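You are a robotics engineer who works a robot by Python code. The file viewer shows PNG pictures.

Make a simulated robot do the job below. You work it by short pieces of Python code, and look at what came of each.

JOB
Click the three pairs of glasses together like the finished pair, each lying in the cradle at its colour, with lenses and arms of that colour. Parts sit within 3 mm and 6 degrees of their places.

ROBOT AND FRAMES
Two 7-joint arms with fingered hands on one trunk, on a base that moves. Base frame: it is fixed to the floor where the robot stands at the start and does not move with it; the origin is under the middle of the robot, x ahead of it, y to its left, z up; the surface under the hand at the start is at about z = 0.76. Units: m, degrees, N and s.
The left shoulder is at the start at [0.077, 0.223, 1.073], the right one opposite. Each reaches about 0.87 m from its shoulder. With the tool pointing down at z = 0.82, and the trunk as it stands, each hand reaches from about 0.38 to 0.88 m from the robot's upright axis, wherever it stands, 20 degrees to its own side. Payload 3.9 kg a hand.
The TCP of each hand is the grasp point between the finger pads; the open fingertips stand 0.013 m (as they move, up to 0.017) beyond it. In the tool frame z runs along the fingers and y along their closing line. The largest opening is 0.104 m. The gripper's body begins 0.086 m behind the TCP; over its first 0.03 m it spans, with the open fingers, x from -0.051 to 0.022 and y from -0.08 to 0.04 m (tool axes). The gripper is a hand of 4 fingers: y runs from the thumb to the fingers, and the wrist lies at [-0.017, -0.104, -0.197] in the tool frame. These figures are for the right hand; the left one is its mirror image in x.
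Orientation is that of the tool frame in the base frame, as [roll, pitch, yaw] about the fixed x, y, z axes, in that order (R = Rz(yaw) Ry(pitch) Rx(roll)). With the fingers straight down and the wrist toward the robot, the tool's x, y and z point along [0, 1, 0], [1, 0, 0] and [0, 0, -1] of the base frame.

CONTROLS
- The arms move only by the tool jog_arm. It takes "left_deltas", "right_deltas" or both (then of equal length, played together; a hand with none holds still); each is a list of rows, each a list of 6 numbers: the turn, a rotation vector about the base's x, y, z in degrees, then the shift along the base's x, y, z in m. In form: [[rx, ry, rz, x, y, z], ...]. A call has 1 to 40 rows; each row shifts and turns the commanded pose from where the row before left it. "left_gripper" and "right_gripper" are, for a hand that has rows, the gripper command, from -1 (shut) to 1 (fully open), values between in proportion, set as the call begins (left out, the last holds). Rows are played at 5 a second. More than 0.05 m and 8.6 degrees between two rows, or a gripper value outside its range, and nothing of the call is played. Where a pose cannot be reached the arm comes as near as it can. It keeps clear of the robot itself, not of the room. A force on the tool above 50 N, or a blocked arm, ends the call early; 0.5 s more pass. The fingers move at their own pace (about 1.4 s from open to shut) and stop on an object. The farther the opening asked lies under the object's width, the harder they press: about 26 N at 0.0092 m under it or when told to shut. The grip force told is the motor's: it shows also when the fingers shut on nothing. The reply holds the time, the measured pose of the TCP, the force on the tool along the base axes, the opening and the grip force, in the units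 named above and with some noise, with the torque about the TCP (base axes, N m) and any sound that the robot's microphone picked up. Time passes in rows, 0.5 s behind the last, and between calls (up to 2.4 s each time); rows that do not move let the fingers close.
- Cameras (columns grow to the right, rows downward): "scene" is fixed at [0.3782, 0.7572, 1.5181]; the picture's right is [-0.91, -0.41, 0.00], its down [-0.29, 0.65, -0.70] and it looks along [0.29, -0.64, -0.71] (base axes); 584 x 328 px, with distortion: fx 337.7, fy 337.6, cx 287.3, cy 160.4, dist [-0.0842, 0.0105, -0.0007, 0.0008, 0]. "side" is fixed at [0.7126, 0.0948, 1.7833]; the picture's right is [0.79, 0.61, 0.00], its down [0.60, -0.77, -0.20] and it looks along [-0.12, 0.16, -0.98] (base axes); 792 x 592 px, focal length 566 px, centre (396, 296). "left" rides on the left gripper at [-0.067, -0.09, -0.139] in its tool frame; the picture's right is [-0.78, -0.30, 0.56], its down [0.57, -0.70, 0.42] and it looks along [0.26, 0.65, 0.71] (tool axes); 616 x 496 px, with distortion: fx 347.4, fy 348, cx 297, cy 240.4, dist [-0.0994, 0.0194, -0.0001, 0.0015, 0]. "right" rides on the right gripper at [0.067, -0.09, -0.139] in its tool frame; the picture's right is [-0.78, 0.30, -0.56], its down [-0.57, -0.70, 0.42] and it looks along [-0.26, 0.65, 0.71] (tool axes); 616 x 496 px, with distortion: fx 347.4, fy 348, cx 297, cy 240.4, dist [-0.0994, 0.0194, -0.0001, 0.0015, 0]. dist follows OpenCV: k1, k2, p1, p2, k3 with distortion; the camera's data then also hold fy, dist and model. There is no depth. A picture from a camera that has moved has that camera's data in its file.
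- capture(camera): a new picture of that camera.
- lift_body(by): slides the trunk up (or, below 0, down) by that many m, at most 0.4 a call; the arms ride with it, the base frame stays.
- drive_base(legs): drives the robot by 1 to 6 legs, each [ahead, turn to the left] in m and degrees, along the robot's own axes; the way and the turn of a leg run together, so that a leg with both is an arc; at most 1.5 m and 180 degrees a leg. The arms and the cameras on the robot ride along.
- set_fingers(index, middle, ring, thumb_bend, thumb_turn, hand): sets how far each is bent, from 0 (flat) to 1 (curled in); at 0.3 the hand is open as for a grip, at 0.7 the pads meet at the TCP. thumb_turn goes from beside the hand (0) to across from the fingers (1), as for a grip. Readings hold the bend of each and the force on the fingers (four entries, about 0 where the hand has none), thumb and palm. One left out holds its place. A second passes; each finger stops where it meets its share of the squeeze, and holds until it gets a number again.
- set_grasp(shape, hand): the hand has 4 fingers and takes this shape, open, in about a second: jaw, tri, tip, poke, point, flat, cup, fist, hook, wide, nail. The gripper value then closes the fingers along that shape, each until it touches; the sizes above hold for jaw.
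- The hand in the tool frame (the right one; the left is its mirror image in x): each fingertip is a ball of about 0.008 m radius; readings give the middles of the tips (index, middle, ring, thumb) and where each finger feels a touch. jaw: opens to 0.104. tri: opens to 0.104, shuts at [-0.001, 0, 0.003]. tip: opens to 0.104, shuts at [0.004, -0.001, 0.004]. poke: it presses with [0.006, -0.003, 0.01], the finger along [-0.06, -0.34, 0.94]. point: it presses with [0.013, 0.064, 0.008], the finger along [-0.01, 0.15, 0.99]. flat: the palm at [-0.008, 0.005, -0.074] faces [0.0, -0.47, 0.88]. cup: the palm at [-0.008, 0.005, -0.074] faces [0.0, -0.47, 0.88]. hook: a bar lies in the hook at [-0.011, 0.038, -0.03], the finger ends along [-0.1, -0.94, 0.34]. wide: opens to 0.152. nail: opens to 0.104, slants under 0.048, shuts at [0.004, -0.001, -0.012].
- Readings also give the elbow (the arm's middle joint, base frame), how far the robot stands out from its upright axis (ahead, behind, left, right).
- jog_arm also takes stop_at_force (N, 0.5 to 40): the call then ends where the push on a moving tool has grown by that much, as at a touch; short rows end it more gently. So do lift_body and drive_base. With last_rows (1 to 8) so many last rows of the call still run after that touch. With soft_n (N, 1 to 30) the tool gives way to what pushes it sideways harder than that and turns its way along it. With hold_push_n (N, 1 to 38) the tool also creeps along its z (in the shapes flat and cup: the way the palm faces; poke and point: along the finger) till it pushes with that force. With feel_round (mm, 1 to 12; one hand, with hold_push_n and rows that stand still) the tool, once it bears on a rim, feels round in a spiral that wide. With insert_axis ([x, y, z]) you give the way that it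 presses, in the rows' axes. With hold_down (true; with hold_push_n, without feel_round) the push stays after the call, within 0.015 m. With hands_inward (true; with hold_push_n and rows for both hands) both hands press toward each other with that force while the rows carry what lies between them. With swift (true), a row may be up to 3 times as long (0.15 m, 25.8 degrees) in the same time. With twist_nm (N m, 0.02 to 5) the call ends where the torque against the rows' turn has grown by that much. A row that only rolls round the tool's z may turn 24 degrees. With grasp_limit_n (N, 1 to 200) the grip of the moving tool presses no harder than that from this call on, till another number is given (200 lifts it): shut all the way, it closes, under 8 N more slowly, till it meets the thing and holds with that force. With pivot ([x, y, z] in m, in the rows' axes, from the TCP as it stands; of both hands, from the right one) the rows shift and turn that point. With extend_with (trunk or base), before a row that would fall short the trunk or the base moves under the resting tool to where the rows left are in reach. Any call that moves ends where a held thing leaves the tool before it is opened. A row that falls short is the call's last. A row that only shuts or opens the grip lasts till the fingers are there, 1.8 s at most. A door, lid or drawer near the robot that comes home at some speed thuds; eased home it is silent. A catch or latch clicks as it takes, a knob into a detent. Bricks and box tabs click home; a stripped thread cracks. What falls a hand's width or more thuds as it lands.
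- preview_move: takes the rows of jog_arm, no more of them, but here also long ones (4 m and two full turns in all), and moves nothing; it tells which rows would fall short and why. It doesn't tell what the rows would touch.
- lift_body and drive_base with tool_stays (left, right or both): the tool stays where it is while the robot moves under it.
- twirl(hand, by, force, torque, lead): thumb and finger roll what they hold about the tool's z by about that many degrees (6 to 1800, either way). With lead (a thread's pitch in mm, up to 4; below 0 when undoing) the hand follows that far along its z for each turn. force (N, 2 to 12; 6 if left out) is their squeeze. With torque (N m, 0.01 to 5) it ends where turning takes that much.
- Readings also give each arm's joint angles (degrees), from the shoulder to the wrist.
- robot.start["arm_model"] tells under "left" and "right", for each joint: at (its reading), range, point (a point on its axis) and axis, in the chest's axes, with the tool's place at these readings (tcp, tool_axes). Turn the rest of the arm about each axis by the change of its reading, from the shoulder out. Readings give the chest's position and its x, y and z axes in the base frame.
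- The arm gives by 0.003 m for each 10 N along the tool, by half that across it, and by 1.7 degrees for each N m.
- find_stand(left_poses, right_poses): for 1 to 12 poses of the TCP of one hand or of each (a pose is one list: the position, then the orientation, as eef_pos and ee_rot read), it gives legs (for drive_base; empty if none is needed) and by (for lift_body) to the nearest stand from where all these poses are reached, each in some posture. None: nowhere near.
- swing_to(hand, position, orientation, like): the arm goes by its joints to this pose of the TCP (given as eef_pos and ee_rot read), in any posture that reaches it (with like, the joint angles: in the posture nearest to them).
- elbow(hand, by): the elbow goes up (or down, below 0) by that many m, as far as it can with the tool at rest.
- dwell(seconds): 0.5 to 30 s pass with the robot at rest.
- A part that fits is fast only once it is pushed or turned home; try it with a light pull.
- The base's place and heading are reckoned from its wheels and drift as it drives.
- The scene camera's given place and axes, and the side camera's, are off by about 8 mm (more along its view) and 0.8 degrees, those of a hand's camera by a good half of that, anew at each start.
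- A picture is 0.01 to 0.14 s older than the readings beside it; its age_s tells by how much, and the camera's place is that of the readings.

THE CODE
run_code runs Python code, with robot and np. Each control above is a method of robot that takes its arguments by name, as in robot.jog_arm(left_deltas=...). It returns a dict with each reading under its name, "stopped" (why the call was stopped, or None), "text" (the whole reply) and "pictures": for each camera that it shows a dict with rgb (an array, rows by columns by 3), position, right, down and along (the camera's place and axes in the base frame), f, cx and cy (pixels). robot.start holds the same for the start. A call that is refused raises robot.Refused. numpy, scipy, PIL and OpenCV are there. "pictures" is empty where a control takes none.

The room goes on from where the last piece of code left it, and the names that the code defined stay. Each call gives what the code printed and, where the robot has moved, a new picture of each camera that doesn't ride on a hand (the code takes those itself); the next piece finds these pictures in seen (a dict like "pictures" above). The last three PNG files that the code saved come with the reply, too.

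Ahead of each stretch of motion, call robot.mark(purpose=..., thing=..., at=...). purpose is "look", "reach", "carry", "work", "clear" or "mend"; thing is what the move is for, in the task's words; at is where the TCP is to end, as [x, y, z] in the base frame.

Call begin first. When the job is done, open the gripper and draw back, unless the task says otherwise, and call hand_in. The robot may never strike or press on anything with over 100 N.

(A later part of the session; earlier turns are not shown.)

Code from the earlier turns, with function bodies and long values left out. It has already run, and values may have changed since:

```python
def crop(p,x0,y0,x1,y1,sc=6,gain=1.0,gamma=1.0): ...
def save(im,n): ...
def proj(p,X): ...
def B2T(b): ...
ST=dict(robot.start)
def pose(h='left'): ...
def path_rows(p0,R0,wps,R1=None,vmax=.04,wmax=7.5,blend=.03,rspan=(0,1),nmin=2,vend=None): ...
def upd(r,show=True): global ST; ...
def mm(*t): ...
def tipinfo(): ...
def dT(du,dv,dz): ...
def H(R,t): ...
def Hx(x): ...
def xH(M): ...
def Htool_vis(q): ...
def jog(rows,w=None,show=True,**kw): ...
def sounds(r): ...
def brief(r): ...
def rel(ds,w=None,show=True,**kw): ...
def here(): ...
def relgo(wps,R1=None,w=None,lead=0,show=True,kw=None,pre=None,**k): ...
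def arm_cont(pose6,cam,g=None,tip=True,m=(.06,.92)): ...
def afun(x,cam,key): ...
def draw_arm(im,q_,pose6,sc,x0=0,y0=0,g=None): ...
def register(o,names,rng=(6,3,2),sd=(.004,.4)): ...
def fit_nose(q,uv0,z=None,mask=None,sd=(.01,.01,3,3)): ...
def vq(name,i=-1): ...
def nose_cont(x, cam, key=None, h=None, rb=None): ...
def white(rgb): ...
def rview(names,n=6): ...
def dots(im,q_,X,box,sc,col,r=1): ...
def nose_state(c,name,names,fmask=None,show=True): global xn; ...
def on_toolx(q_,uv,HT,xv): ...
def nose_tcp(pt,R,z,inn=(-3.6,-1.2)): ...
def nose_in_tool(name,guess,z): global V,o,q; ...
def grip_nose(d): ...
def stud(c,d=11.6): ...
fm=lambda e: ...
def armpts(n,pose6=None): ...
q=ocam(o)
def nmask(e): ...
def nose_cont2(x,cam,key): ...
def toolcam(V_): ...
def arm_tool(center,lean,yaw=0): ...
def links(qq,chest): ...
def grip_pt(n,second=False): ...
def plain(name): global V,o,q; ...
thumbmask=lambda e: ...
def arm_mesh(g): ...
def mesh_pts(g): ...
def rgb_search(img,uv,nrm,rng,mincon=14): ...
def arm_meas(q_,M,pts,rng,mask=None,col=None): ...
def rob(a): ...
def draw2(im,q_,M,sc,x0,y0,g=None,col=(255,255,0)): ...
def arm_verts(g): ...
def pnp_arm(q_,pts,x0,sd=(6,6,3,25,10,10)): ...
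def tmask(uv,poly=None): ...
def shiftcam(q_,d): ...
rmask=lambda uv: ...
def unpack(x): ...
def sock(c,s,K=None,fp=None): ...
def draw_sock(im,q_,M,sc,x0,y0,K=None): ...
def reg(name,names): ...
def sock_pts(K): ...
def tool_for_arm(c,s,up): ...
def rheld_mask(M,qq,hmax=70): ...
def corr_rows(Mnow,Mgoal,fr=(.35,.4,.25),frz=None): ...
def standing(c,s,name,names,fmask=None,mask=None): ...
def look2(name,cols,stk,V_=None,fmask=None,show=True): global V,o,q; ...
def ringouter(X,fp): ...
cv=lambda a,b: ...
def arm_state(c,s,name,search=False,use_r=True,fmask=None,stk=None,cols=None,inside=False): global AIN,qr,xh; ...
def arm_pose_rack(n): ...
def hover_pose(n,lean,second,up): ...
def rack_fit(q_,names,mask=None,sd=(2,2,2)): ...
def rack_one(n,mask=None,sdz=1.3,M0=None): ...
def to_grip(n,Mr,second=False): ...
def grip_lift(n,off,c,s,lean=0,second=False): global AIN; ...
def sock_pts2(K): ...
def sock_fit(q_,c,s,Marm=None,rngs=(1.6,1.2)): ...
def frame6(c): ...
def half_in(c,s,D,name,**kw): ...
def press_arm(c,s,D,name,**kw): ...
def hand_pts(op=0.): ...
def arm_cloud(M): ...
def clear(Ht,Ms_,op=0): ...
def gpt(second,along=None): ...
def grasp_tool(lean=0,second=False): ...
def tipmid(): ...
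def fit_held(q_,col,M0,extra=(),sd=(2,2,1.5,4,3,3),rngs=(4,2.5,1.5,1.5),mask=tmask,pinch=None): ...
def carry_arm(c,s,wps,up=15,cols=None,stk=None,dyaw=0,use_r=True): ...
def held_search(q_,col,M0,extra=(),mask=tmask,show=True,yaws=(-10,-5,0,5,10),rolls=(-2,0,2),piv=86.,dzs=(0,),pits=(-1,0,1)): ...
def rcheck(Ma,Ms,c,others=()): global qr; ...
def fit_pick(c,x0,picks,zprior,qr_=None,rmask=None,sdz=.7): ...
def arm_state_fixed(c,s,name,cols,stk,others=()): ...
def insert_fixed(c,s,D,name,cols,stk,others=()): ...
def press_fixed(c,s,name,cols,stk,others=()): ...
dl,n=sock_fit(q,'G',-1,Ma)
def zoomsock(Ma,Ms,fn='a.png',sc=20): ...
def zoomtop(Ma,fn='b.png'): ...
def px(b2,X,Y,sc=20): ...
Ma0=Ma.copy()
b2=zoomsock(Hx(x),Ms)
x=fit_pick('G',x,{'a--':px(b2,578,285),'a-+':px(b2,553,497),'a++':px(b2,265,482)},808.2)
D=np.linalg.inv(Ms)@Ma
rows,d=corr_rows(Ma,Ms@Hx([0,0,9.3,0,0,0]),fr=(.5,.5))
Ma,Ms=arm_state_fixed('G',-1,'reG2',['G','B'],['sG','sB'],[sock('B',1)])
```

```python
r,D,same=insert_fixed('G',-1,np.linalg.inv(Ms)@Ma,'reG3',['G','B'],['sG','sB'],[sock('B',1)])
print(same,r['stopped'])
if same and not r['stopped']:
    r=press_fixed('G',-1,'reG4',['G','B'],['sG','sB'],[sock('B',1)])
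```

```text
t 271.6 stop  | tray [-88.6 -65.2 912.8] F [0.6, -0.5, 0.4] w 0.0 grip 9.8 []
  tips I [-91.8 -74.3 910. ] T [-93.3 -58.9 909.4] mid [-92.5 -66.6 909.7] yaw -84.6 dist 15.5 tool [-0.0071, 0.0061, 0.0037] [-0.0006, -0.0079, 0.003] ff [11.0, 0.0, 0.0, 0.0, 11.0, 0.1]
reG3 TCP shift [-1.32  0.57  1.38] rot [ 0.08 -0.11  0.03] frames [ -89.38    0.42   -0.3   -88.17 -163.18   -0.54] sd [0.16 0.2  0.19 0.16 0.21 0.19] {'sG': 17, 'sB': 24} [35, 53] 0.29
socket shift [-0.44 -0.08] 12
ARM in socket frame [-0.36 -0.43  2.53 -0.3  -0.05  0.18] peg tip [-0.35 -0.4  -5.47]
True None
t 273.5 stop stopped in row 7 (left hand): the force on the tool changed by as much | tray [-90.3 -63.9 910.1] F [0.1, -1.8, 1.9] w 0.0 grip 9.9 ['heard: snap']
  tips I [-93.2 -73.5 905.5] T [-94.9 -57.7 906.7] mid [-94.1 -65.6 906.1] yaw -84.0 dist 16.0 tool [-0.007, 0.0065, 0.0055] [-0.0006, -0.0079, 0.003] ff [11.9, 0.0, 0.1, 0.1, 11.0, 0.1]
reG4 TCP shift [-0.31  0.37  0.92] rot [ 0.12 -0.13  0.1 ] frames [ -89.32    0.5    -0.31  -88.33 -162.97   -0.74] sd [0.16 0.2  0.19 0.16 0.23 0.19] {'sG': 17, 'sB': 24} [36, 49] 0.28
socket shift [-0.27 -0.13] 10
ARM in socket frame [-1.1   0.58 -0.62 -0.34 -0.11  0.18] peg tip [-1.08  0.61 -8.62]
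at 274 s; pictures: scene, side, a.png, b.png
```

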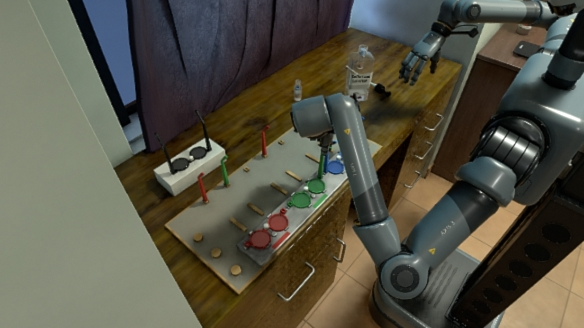

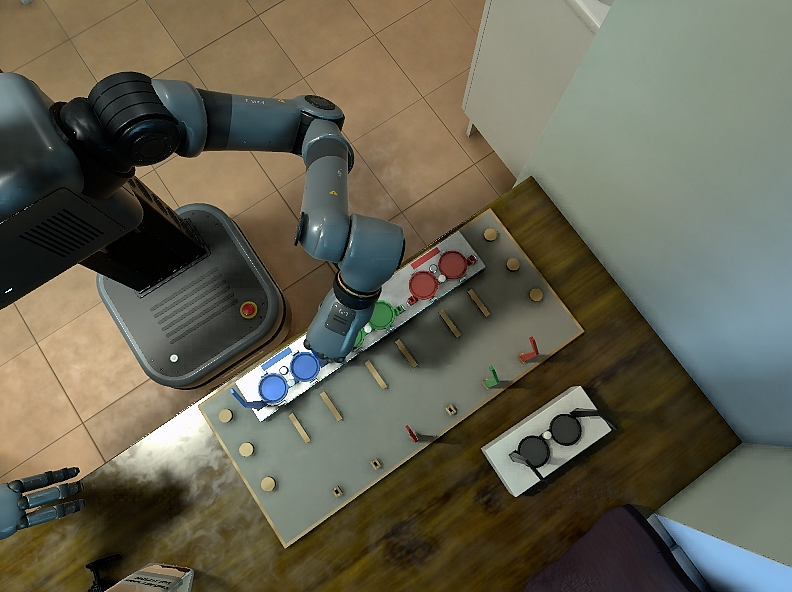

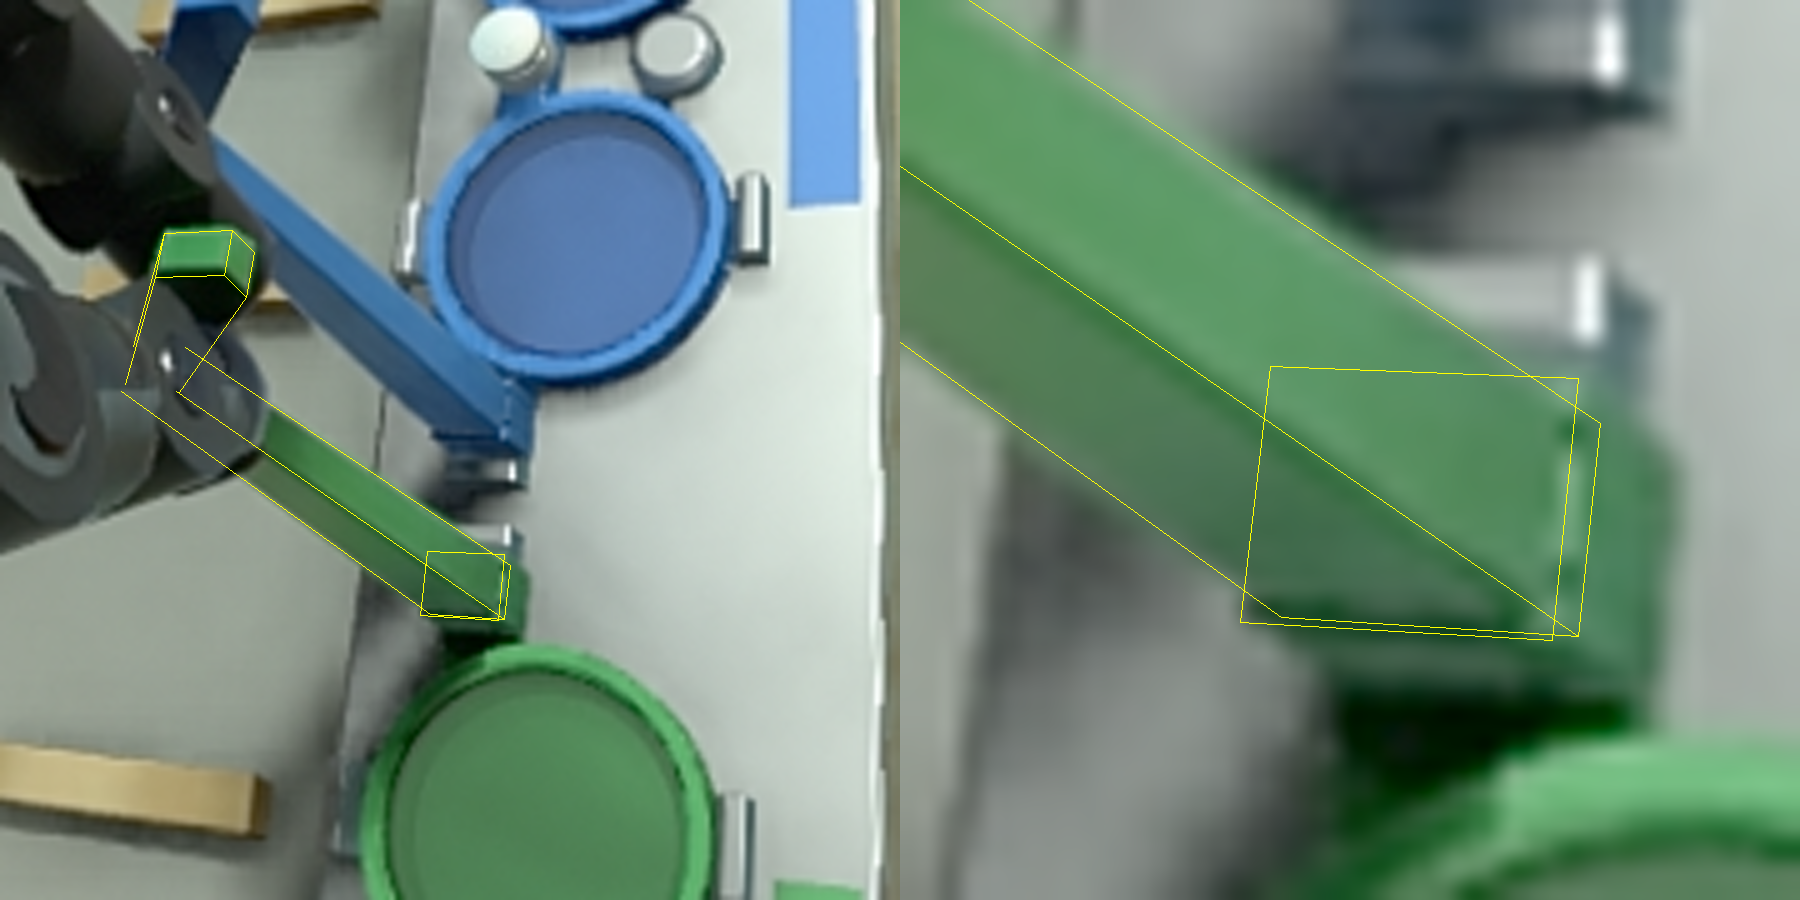

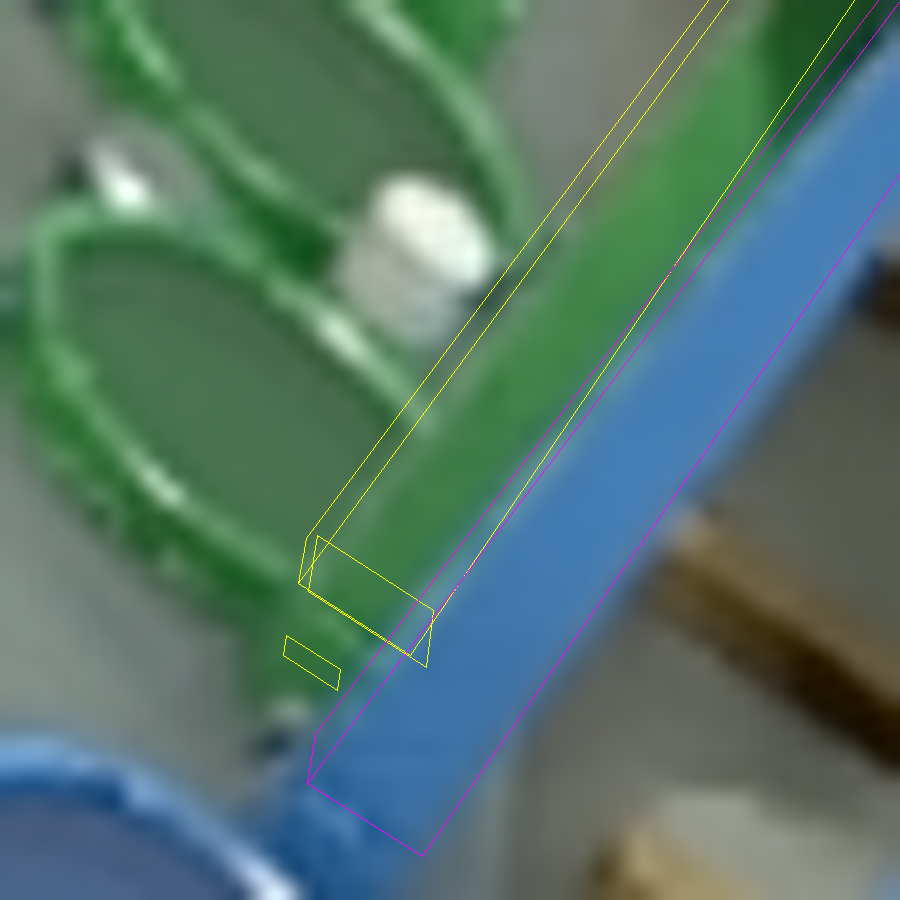

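```python
r=upd(robot.dwell(seconds=1.0),False); brief(r); tipinfo(); print(r['text'][:900])
look2('reG5',['G','B'],['sG','sB']); HT=Htool_vis(q)
print([clear(HT,[sock('B',1)],op) for op in (0,4.5,6,7.5)])
box=np.array([270,200,430,380]); im=crop(q,*box,5.5,gamma=.6); im2=im.copy()
draw2(im,q,sock('G',-1),5.5,*box[:2]); draw2(im,q,sock('B',1),5.5,*box[:2],col=(255,0,255)); save(np.hstack([im,im2]),'a.png')
```

```text
t 274.5 stop  | tray [-90.2 -63.7 910.1] F [-0.4, -0.8, 2.3] w 0.0 grip 9.9 []
  tips I [-93.2 -73.3 905.5] T [-94.9 -57.4 906.7] mid [-94.  -65.3 906.1] yaw -84.0 dist 16.0 tool [-0.007, 0.0065, 0.0055] [-0.0006, -0.0079, 0.003] ff [11.9, 0.0, 0.0, 0.1, 11.0, 0.1]
time: 274.5
left_eef_pos: [0.5608, 0.1194, 0.9101]
left_ee_rot: [177.0, 4.4, 13.2]
left_wrist_force: [-0.4, -0.8, 2.3]
left_mean force: [0.11, -1.33, 2.18]
left_ft_torque: [-0.01, 0.02, 0.01]
left_gripper_width: 0.0
left_grip_force: 9.9
left_shape: tip
left_bend: [0.7, 1.0, 1.0, 0.7, 1.0]
left_finger forces: [11.9, 0.0, 0.0, 0.1, 11.0, 0.1]
left_fingertips: [[-0.007, 0.0065, 0.0055], [0.0104, -0.0023, -0.0571], [0.03, -0.0047, -0.064], [-0.0006, -0.0079, 0.003]]
left_touch: [[-0.005, 0.0018, 0.0039], -, -, [-0.0034, -0.0041, 0.0033]]
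left_joint angles: [6.1, 49.8, 17.5, 129.8, 90.1, -96.4, -19.5]
left_elbow: [0.3137, 0.3812, 0.8981]
right_eef_pos: [0.3811, -0.3201, 0.9327]
right_ee_rot: [179.7, 0.3, 147.5]
right_wrist_force: [1.1, 0.5, 0.8]
right_mean force: [-0.27, -0.21, -0.13]
right_ft_torque: [-0.01, -0.02, -0.02]
right_gripper_width: 0.1037
right_grip_force: 0.1
right_shape: jaw
rig
reG5 TCP shift [-0.39  0.34  0.85] rot [ 0.1  -0.15  0.05] frames [ -89.43    0.68   -0.28  -88.36 -162.86   -0.72] sd [0.16 0.19 0.19 0.16 0.23 0.19] {'sG': 17, 'sB': 24} [36, 49] 0.26
[np.float64(3.7), np.float64(2.1), np.float64(1.6), np.float64(1.0)]
at 274 s; pictures: scene, side, a.png
```

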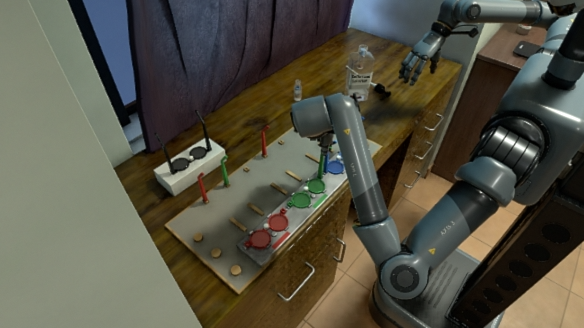

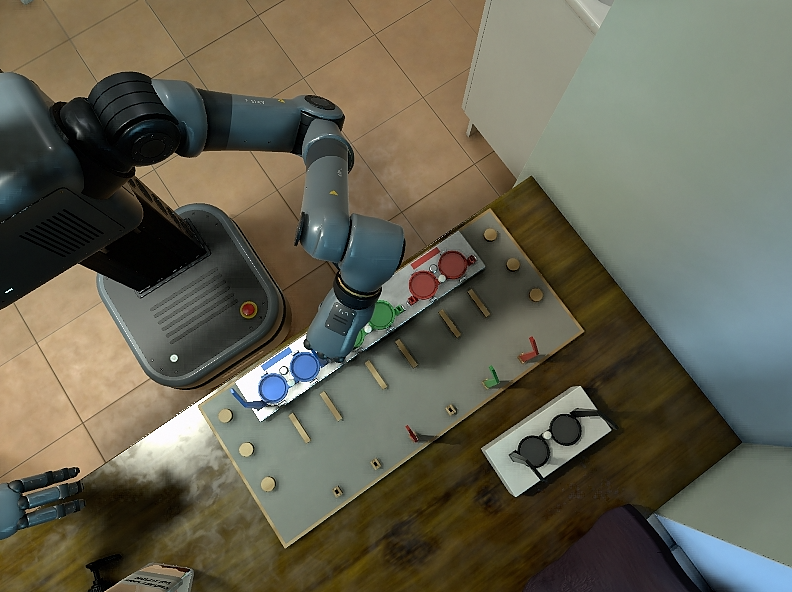

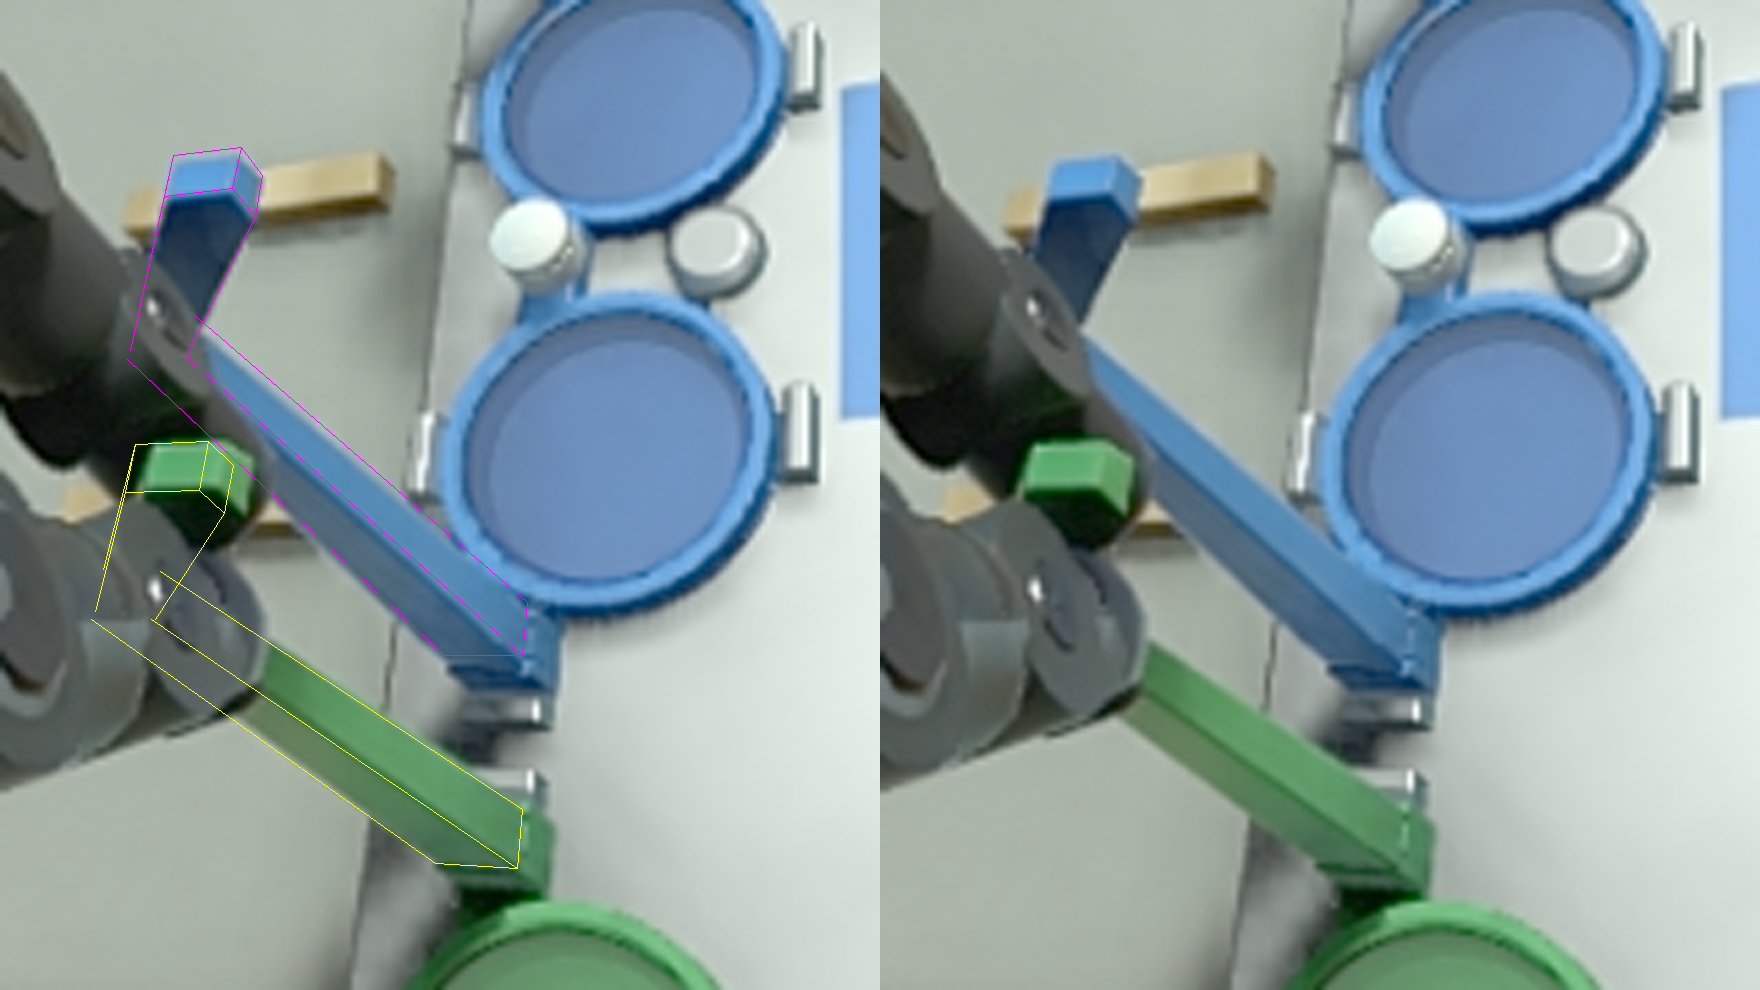

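```python
robot.mark(purpose='clear',thing='green arm',at=(pose()[0]+dT(27,0,23)).tolist())
r=rel([(0,-.4,0),(0,0,0)],w=0,grasp_limit_n=3); tipinfo()
if not sounds(r):
    r=rel([(0,0,0)]*2,w=.009); tipinfo(); print(r.get('left_mean force'),r['left_touch'])
look2('relG',['G','B'],['sG','sB']); HT=Htool_vis(q)
box=np.array([270,200,430,380]); im=crop(q,*box,5.5,gamma=.6); im2=im.copy()
draw2(im,q,sock('G',-1),5.5,*box[:2]); draw2(im,q,sock('B',1),5.5,*box[:2],col=(255,0,255)); save(np.hstack([im,im2]),'a.png')
```

```text
t 275.4 stop  | tray [-90.2 -63.6 910. ] F [0.5, -0.3, 2.9] w 0.0 grip 3.2 []
  tips I [-92.3 -73.7 906. ] T [-95.7 -56.7 907.1] mid [-94.  -65.2 906.6] yaw -78.8 dist 17.3 tool [-0.0066, 0.0074, 0.0049] [-0.0011, -0.0088, 0.0025] ff [6.0, 0.0, 0.0, 0.0, 5.3, 0.0]
t 276.8 stop  | tray [-89.2 -63.7 909.3] F [-0.3, 0.2, 0.3] w 0.0098 grip 0.1 []
  tips I [-90.2 -78.2 906.5] T [-95.7 -53.6 905.4] mid [-92.9 -65.9 906. ] yaw -77.4 dist 25.3 tool [-0.0079, 0.0119, 0.004] [-0.0002, -0.0122, 0.0033] ff [0.0, 0.0, 0.0, 0.0, 0.0, 0.0]
Traceback (most recent call last):
  File "code170", line 4, in <module>
    r=rel([(0,0,0)]*2,w=.009); tipinfo(); print(r.get('left_mean force'),r['left_touch'])
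                                                                         ~^^^^^^^^^^^^^^
KeyError: 'left_touch'
at 277 s; pictures: scene, side
```

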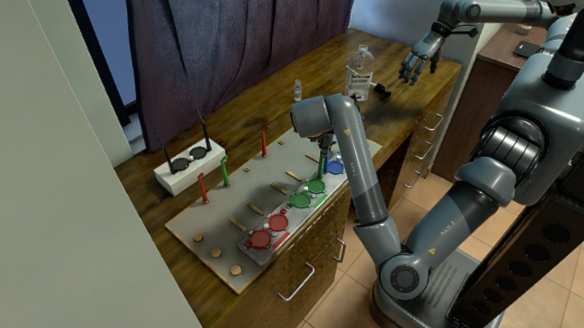

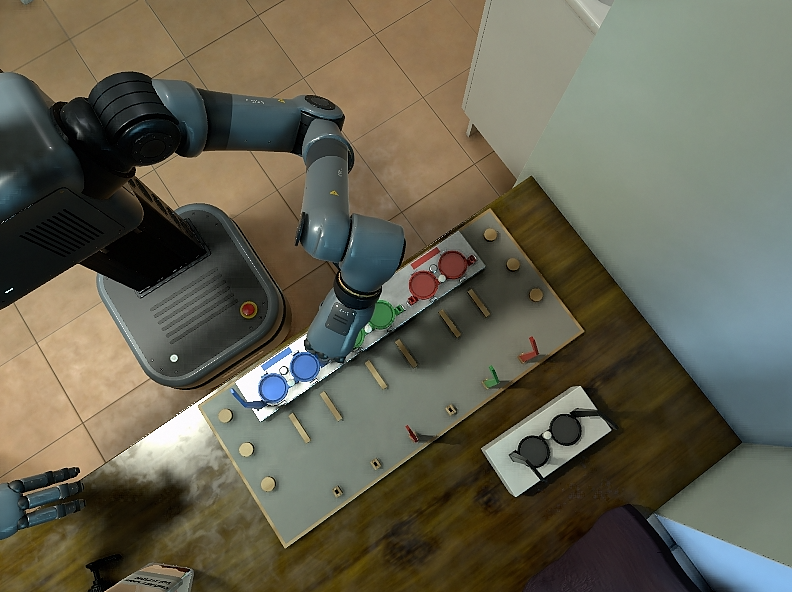

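```python
look2('relG',['G','B'],['sG','sB']); HT=Htool_vis(q)
box=np.array([270,200,430,380]); im=crop(q,*box,5.5,gamma=.6); im2=im.copy()
draw2(im,q,sock('G',-1),5.5,*box[:2]); draw2(im,q,sock('B',1),5.5,*box[:2],col=(255,0,255)); save(np.hstack([im,im2]),'a.png')
ft=np.array(ST['left_fingertips'])*1000; Mi=np.linalg.inv(sock('G',-1))@HT
print('index',np.round(Mi@np.r_[ft[0],1],1),'thumb',np.round(Mi@np.r_[ft[3],1],1))
```

```text
relG TCP shift [-1.42  0.7   1.03] rot [ 0.07 -0.11  0.05] frames [ -89.61    0.94   -0.08  -88.39 -162.8    -0.7 ] sd [0.16 0.19 0.19 0.17 0.24 0.19] {'sG': 17, 'sB': 24} [37, 48] 0.27
index [-13.4 -12.  109.9   1. ] thumb [-19.   12.7 108.7   1. ]
at 277 s; pictures: a.png
```

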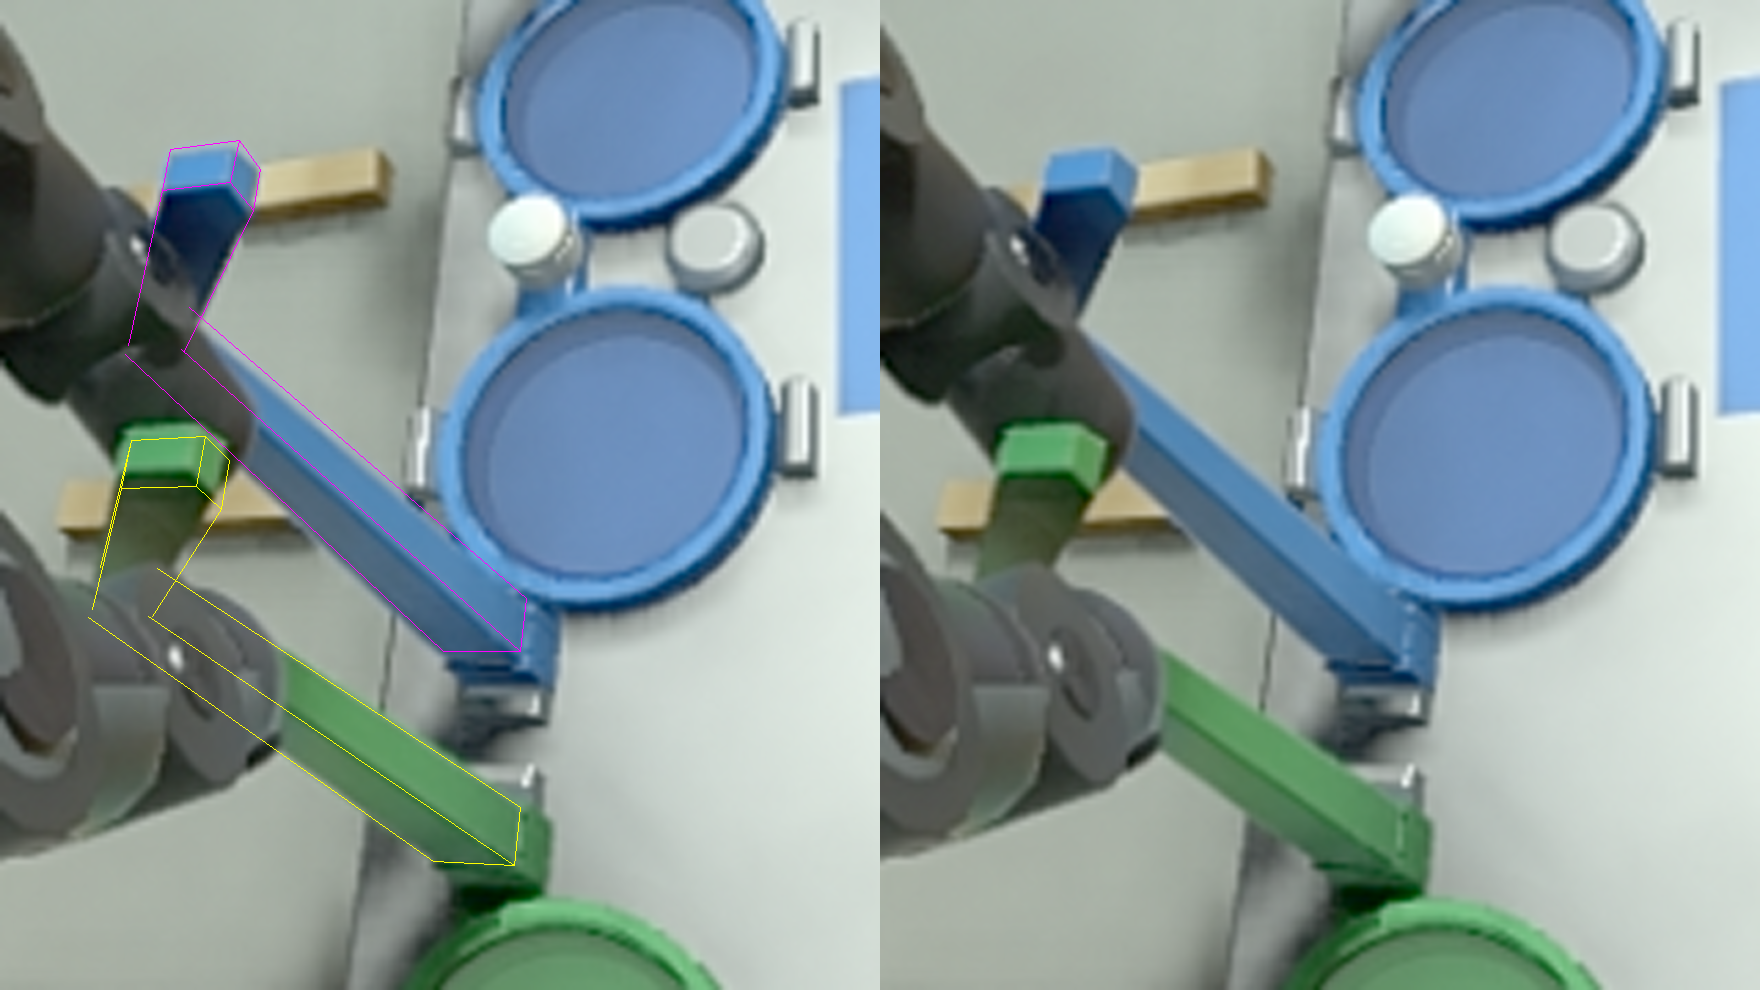

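```python
r=rel([(3,-1,2),(6,-.5,5),(10,0,8),(14,0,10)])
if not sounds(r):
    PIVZ=86; YOFF=.18
    tp,tR=hover_pose('G2',12,False,36)
    print(np.round(B2T(tp)*1000))
    robot.mark(purpose='reach',thing='green arm',at=(tp+dT(0,0,-36)).tolist())
    p,R=here(); wps=[mm(0,-20,940),mm(80,80,935),tp+dT(0,0,18),tp]
    rows=path_rows(p,R,wps,tR,vmax=.035,blend=.03)
    pv=robot.preview_move(left_deltas=[list(map(float,a)) for a in rows]); print(len(rows),pv['text'][:400])
```

```text
t 278.0 stop  | tray [-54.9 -63.9 935.3] F [0.3, -0.3, 0.6] w 0.0098 grip 0.0 []
[121. 121. 908.]
11 every row is in reach
left fingertips at the last pose, as now bent (base frame): [[0.813, 0.219, 0.903], [0.82, 0.247, 0.951], [0.837, 0.256, 0.961], [0.817, 0.245, 0.9]]
at 278 s; pictures: scene, side
```

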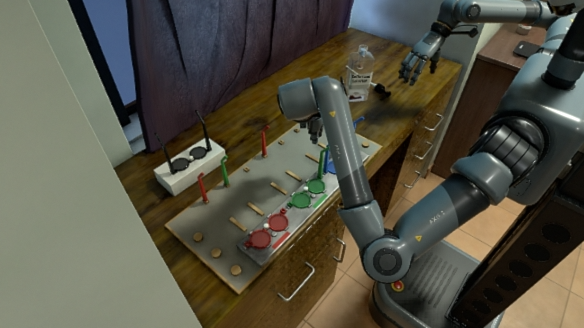

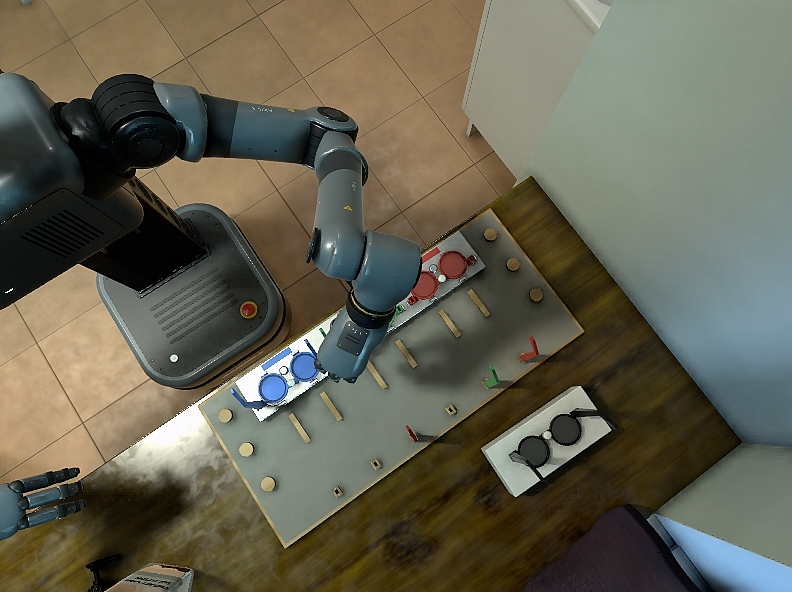

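```python
for lean in (0,12,25):
    Ht=arm_pose_rack('G2')@grasp_tool(lean,False)
    print(lean,[clear(H(np.eye(3),[0,0,u])@Ht,[arm_pose_rack('G2')],10) for u in (36,24,12,0)], clear(Ht,[arm_pose_rack('R1')],10))
r=relgo(wps,tR,w=.02,vmax=.035,blend=.03,kw=dict(grasp_limit_n=10)); print('elbow',np.round(B2T(ST['left_elbow'])*1000))
plain('overG2'); Mr=rack_one('G2')
```

```text
0 [np.float64(8.3), np.float64(4.5), np.float64(4.3), np.float64(3.5)] 30.4
12 [np.float64(7.8), np.float64(4.3), np.float64(4.2), np.float64(3.5)] 28.0
25 [np.float64(7.4), np.float64(4.2), np.float64(4.1), np.float64(3.5)] 26.4
t 280.5 stop  | tray [121.4 121.1 904.6] F [0.2, -0.1, -0.5] w 0.0197 grip 0.1 []
  miss [ 0.5  0.4 -3. ] rows 11 joints [44.4, 53.0, 5.4, 58.5, 85.8, -92.0, -69.7]
elbow [-261.   94.  992.]
G2 [118.25 122.18 778.08   1.88   0.32   0.41] shift [-0.28  2.45 -0.58] score 51.4 65 0.22
at 281 s; pictures: scene, side, a.png
```

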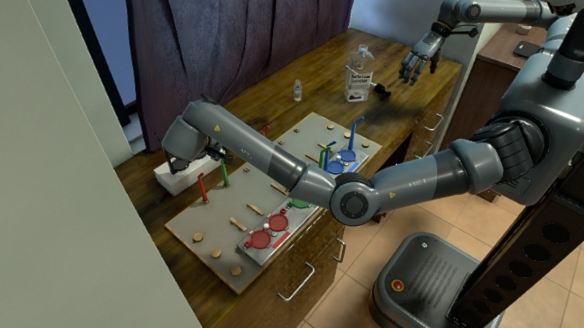

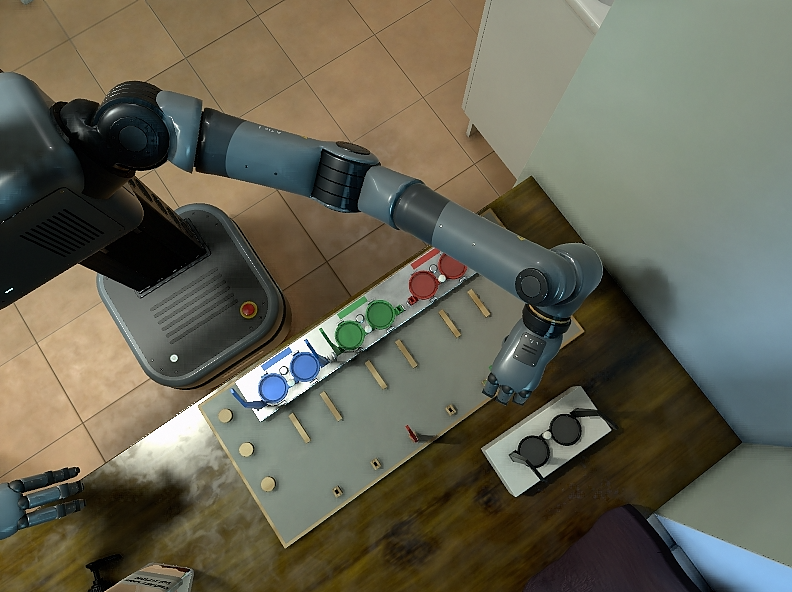

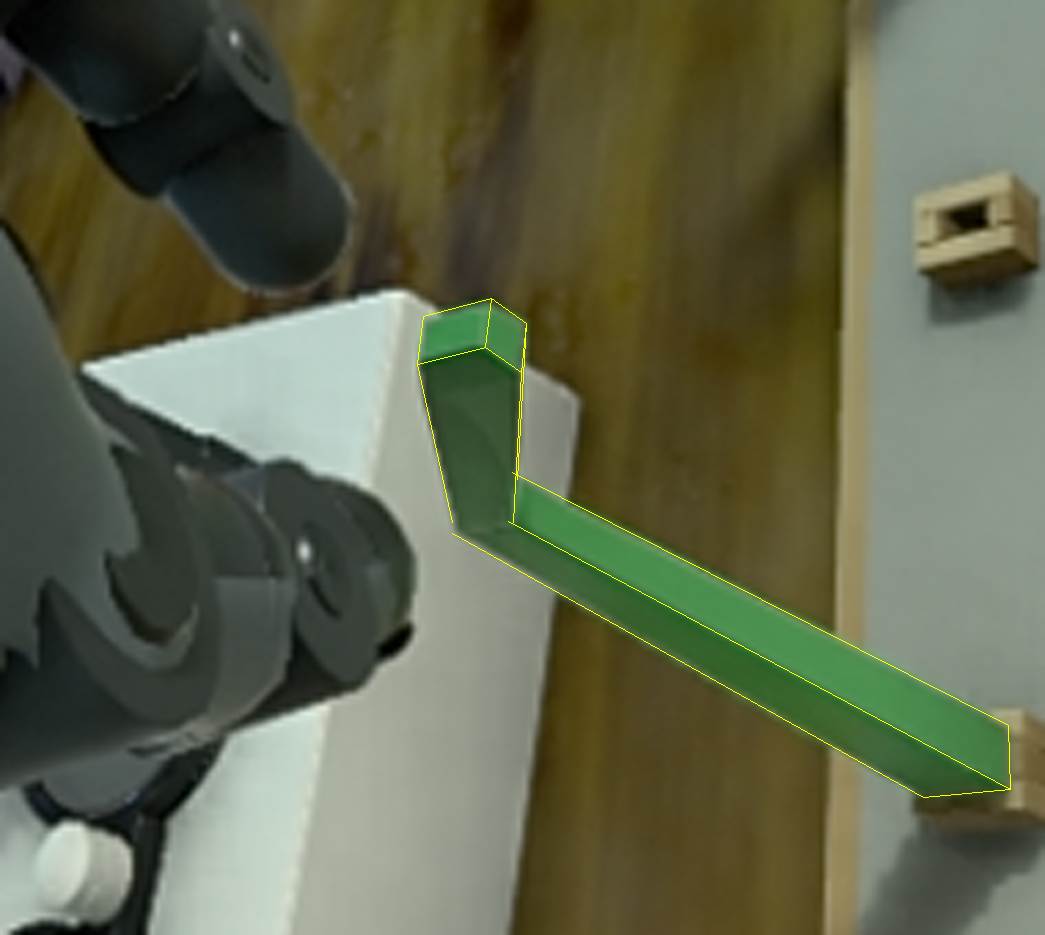

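```python
Mr,off=to_grip('G2',Mr,False)
```

```text
to grip [ -1.    1.4 -33.7]
t 281.8 stop  | tray [120.3 121.1 873.6] F [-0.3, -0.1, 0.1] w 0.0197 grip 0.0 []
G2 [117.43 120.59 779.55   0.18   0.41   0.56] shift [-1.1   0.85  0.89] score 52.5 64 0.15
grip point - pinch [-0.51 -0.36 -1.27]
at 282 s; pictures: scene, side, a.png
```

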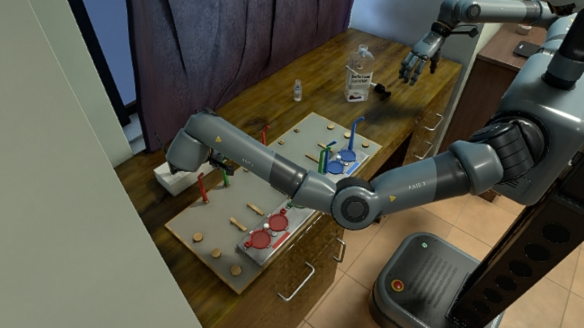

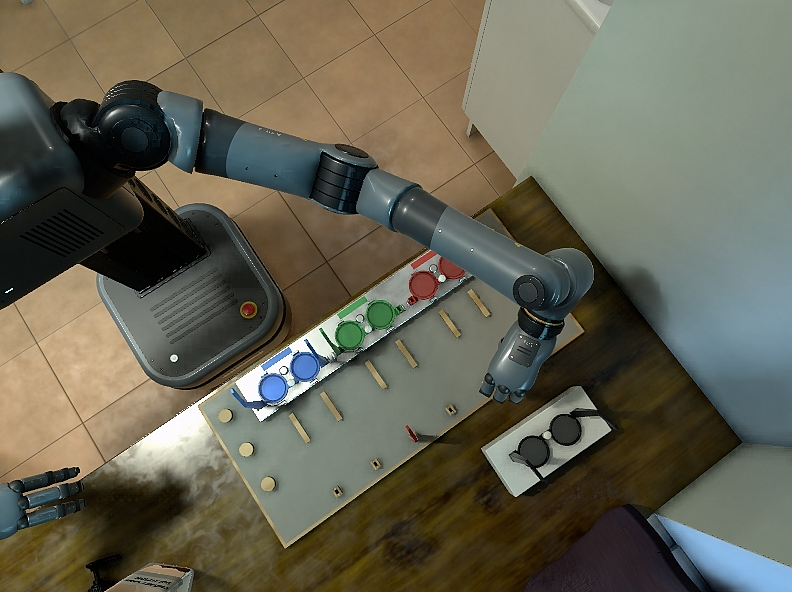

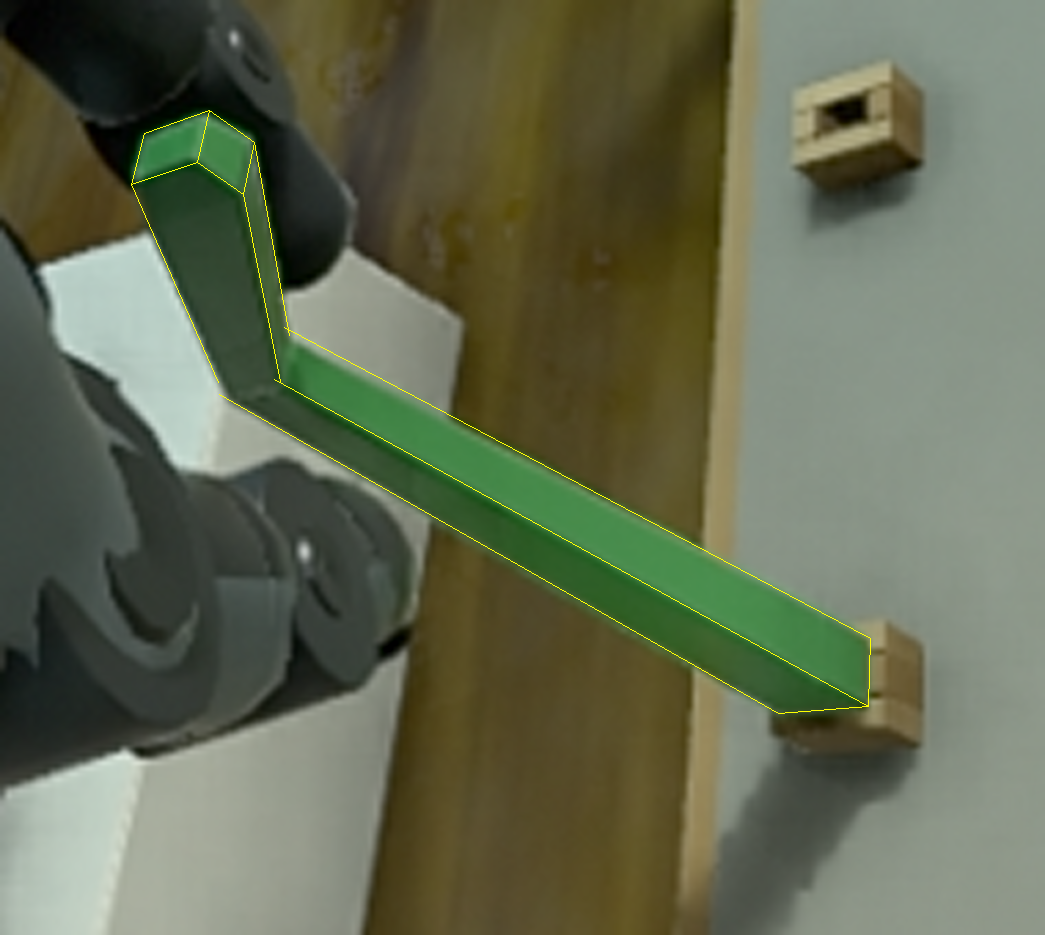

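```python
ZG=B2T(pose()[0])[2]*1000
ok=grip_lift('G2',np.array([-.5,-.36,0]),'G',1,12,False); print('shoulder z by kinematics',778.66+B2T(pose()[0])[2]*1000-ZG)
```

```text
t 283.7 stop  | tray [120.3 121.2 873.8] F [0.7, 0.0, -0.6] w 0.0033 grip 10.0 []
  tips I [117.6 112.3 871.2] T [117.8 127.7 869.6] mid [117.7 120.  870.4] yaw -91.1 dist 15.5 tool [-0.007, 0.006, 0.003] [0.0003, -0.0077, 0.0027] ff [8.1, 0.0, 0.0, 0.0, 8.1, 0.1]
t 284.9 stop  | tray [122.2 121.3 896.9] F [-0.3, 0.6, 0.5] w 0.0032 grip 9.7 []
  tips I [119.4 112.4 894.3] T [119.7 127.8 892.6] mid [119.5 120.1 893.5] yaw -91.0 dist 15.5 tool [-0.007, 0.006, 0.003] [0.0003, -0.0077, 0.0027] ff [8.7, 0.1, 0.1, 0.0, 8.6, 0.0]
scores [61.1, 59.8, 59.5, 58.8] yaw/pitch [[-3.3, 0.6], [-3.3, 0.5], [-3.3, 0.5], [-3.2, 0.6]]
held [119.67 119.73 803.66  -3.3    0.59  -0.11] sd [0.29 0.16 0.44 0.42 0.16 0.09] [63] 0.25 pinch [-1.1  0.2 89.8]
pinch in arm frame [-0.12  0.52 87.46]
shoulder z by kinematics 801.9599999999999
at 285 s; pictures: scene, side, a.png
```

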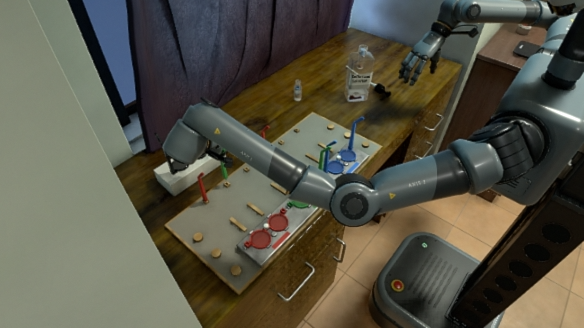

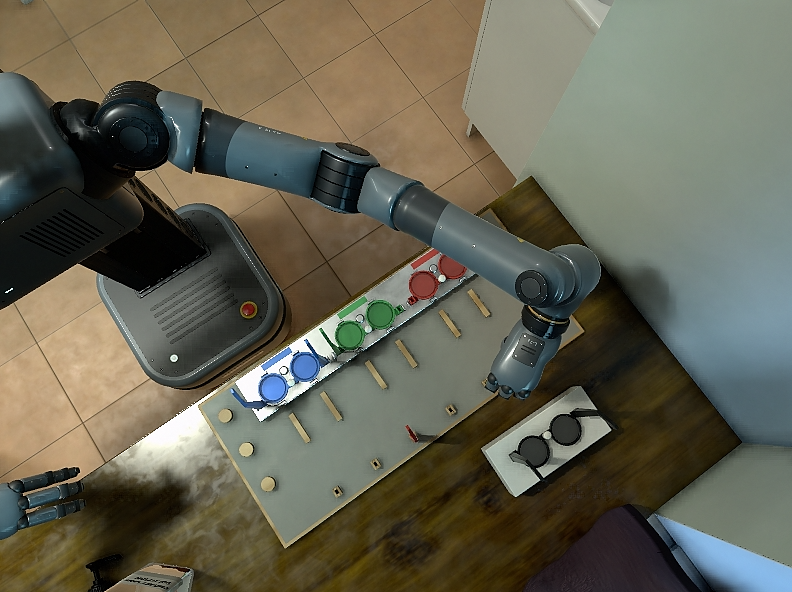

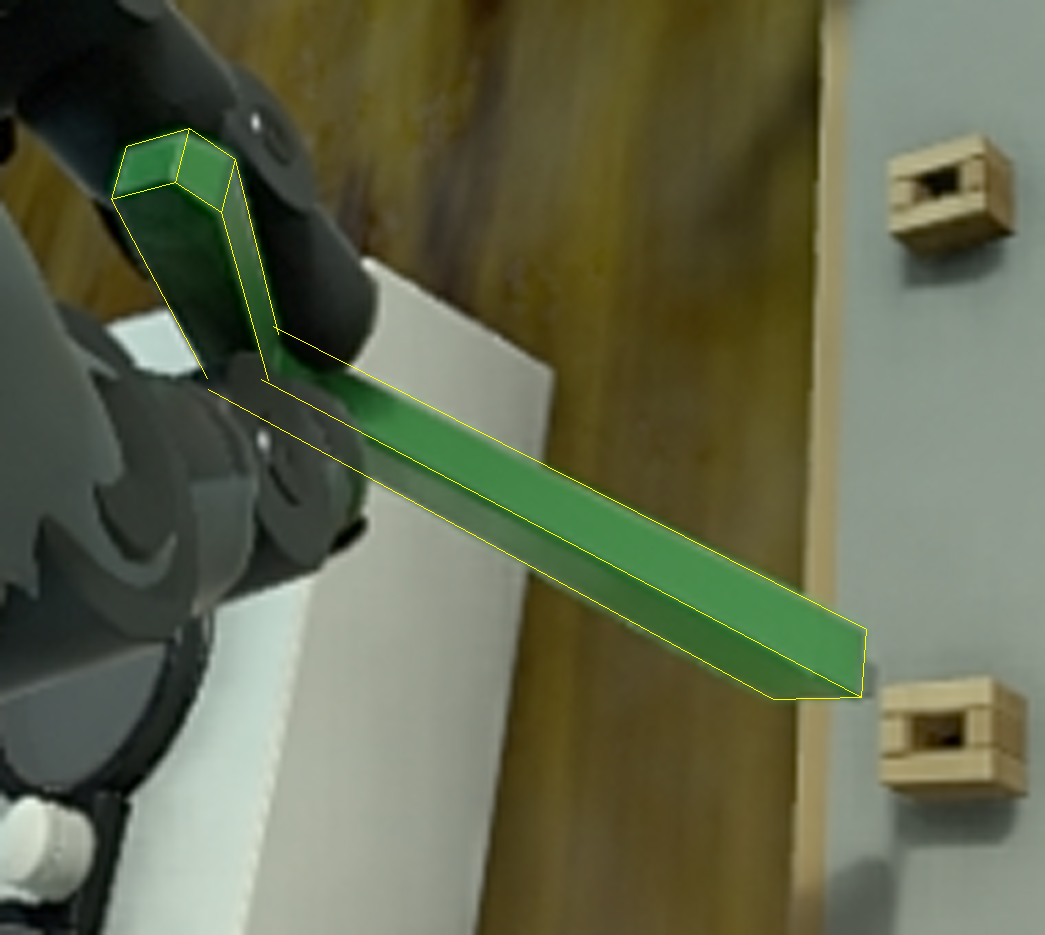

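```python
Ma,Ms=carry_arm('G',1,[(85,112,912),(-30,76,913)],up=15,cols=['G'],stk=['sG','sB'],dyaw=-4)
```

```text
t 287.5 stop  | tray [-78.5  69.6 905.5] F [0.0, 0.0, -0.4] w 0.0037 grip 10.0 []
  miss [-2.1  0.7 -0.5] rows 11 joints [-2.2, 48.0, 35.3, 116.5, 96.1, -95.3, -50.2]
  tips I [-81.3  60.7 902.9] T [-81.6  77.  901.7] mid [-81.5  68.8 902.3] yaw -88.8 dist 16.4 tool [-0.007, 0.006, 0.003] [0.0001, -0.0087, 0.002] ff [9.2, 0.1, 0.0, 0.0, 9.3, 0.0]
elbow [-446.  116.  896.]
overG1 TCP shift [ 0.91 -0.21  1.12] rot [ 0.06 -0.04  0.08] frames [-89.84   0.47  -0.31] sd [0.17 0.2  0.18] {'sG': 24, 'sB': 24} [36] 0.07
scores [55.1, 54.0, 54.0, 53.7] yaw/pitch [[0.1, 1.0], [0.2, 1.1], [0.1, 1.0], [0.3, 1.2]]
held [-82.04  66.38 813.17   0.33   1.36  -1.2 ] sd [0.3  0.17 0.41 0.42 0.17 0.11] [57] 0.22 pinch [-0.6  0.3 90.3]
socket seen by left, shift [-0.08  0.42] 26
socket seen by right, shift [-0.59  0.24] 19
frame seen by right, shift [-0.57  1.5 ] 39
held [-80.38  65.61 812.09   1.01   1.29  -1.2 ] sd [0.14 0.1  0.25 0.42 0.14 0.1 ] [58, 25] 0.32 pinch [-2.2  1.1 91.3]
ARM in socket frame [-2.43 -1.65 14.39  1.33  1.29 -1.2 ] peg tip [-2.6  -1.82  6.39]
at 288 s; pictures: scene, side, a.png
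```

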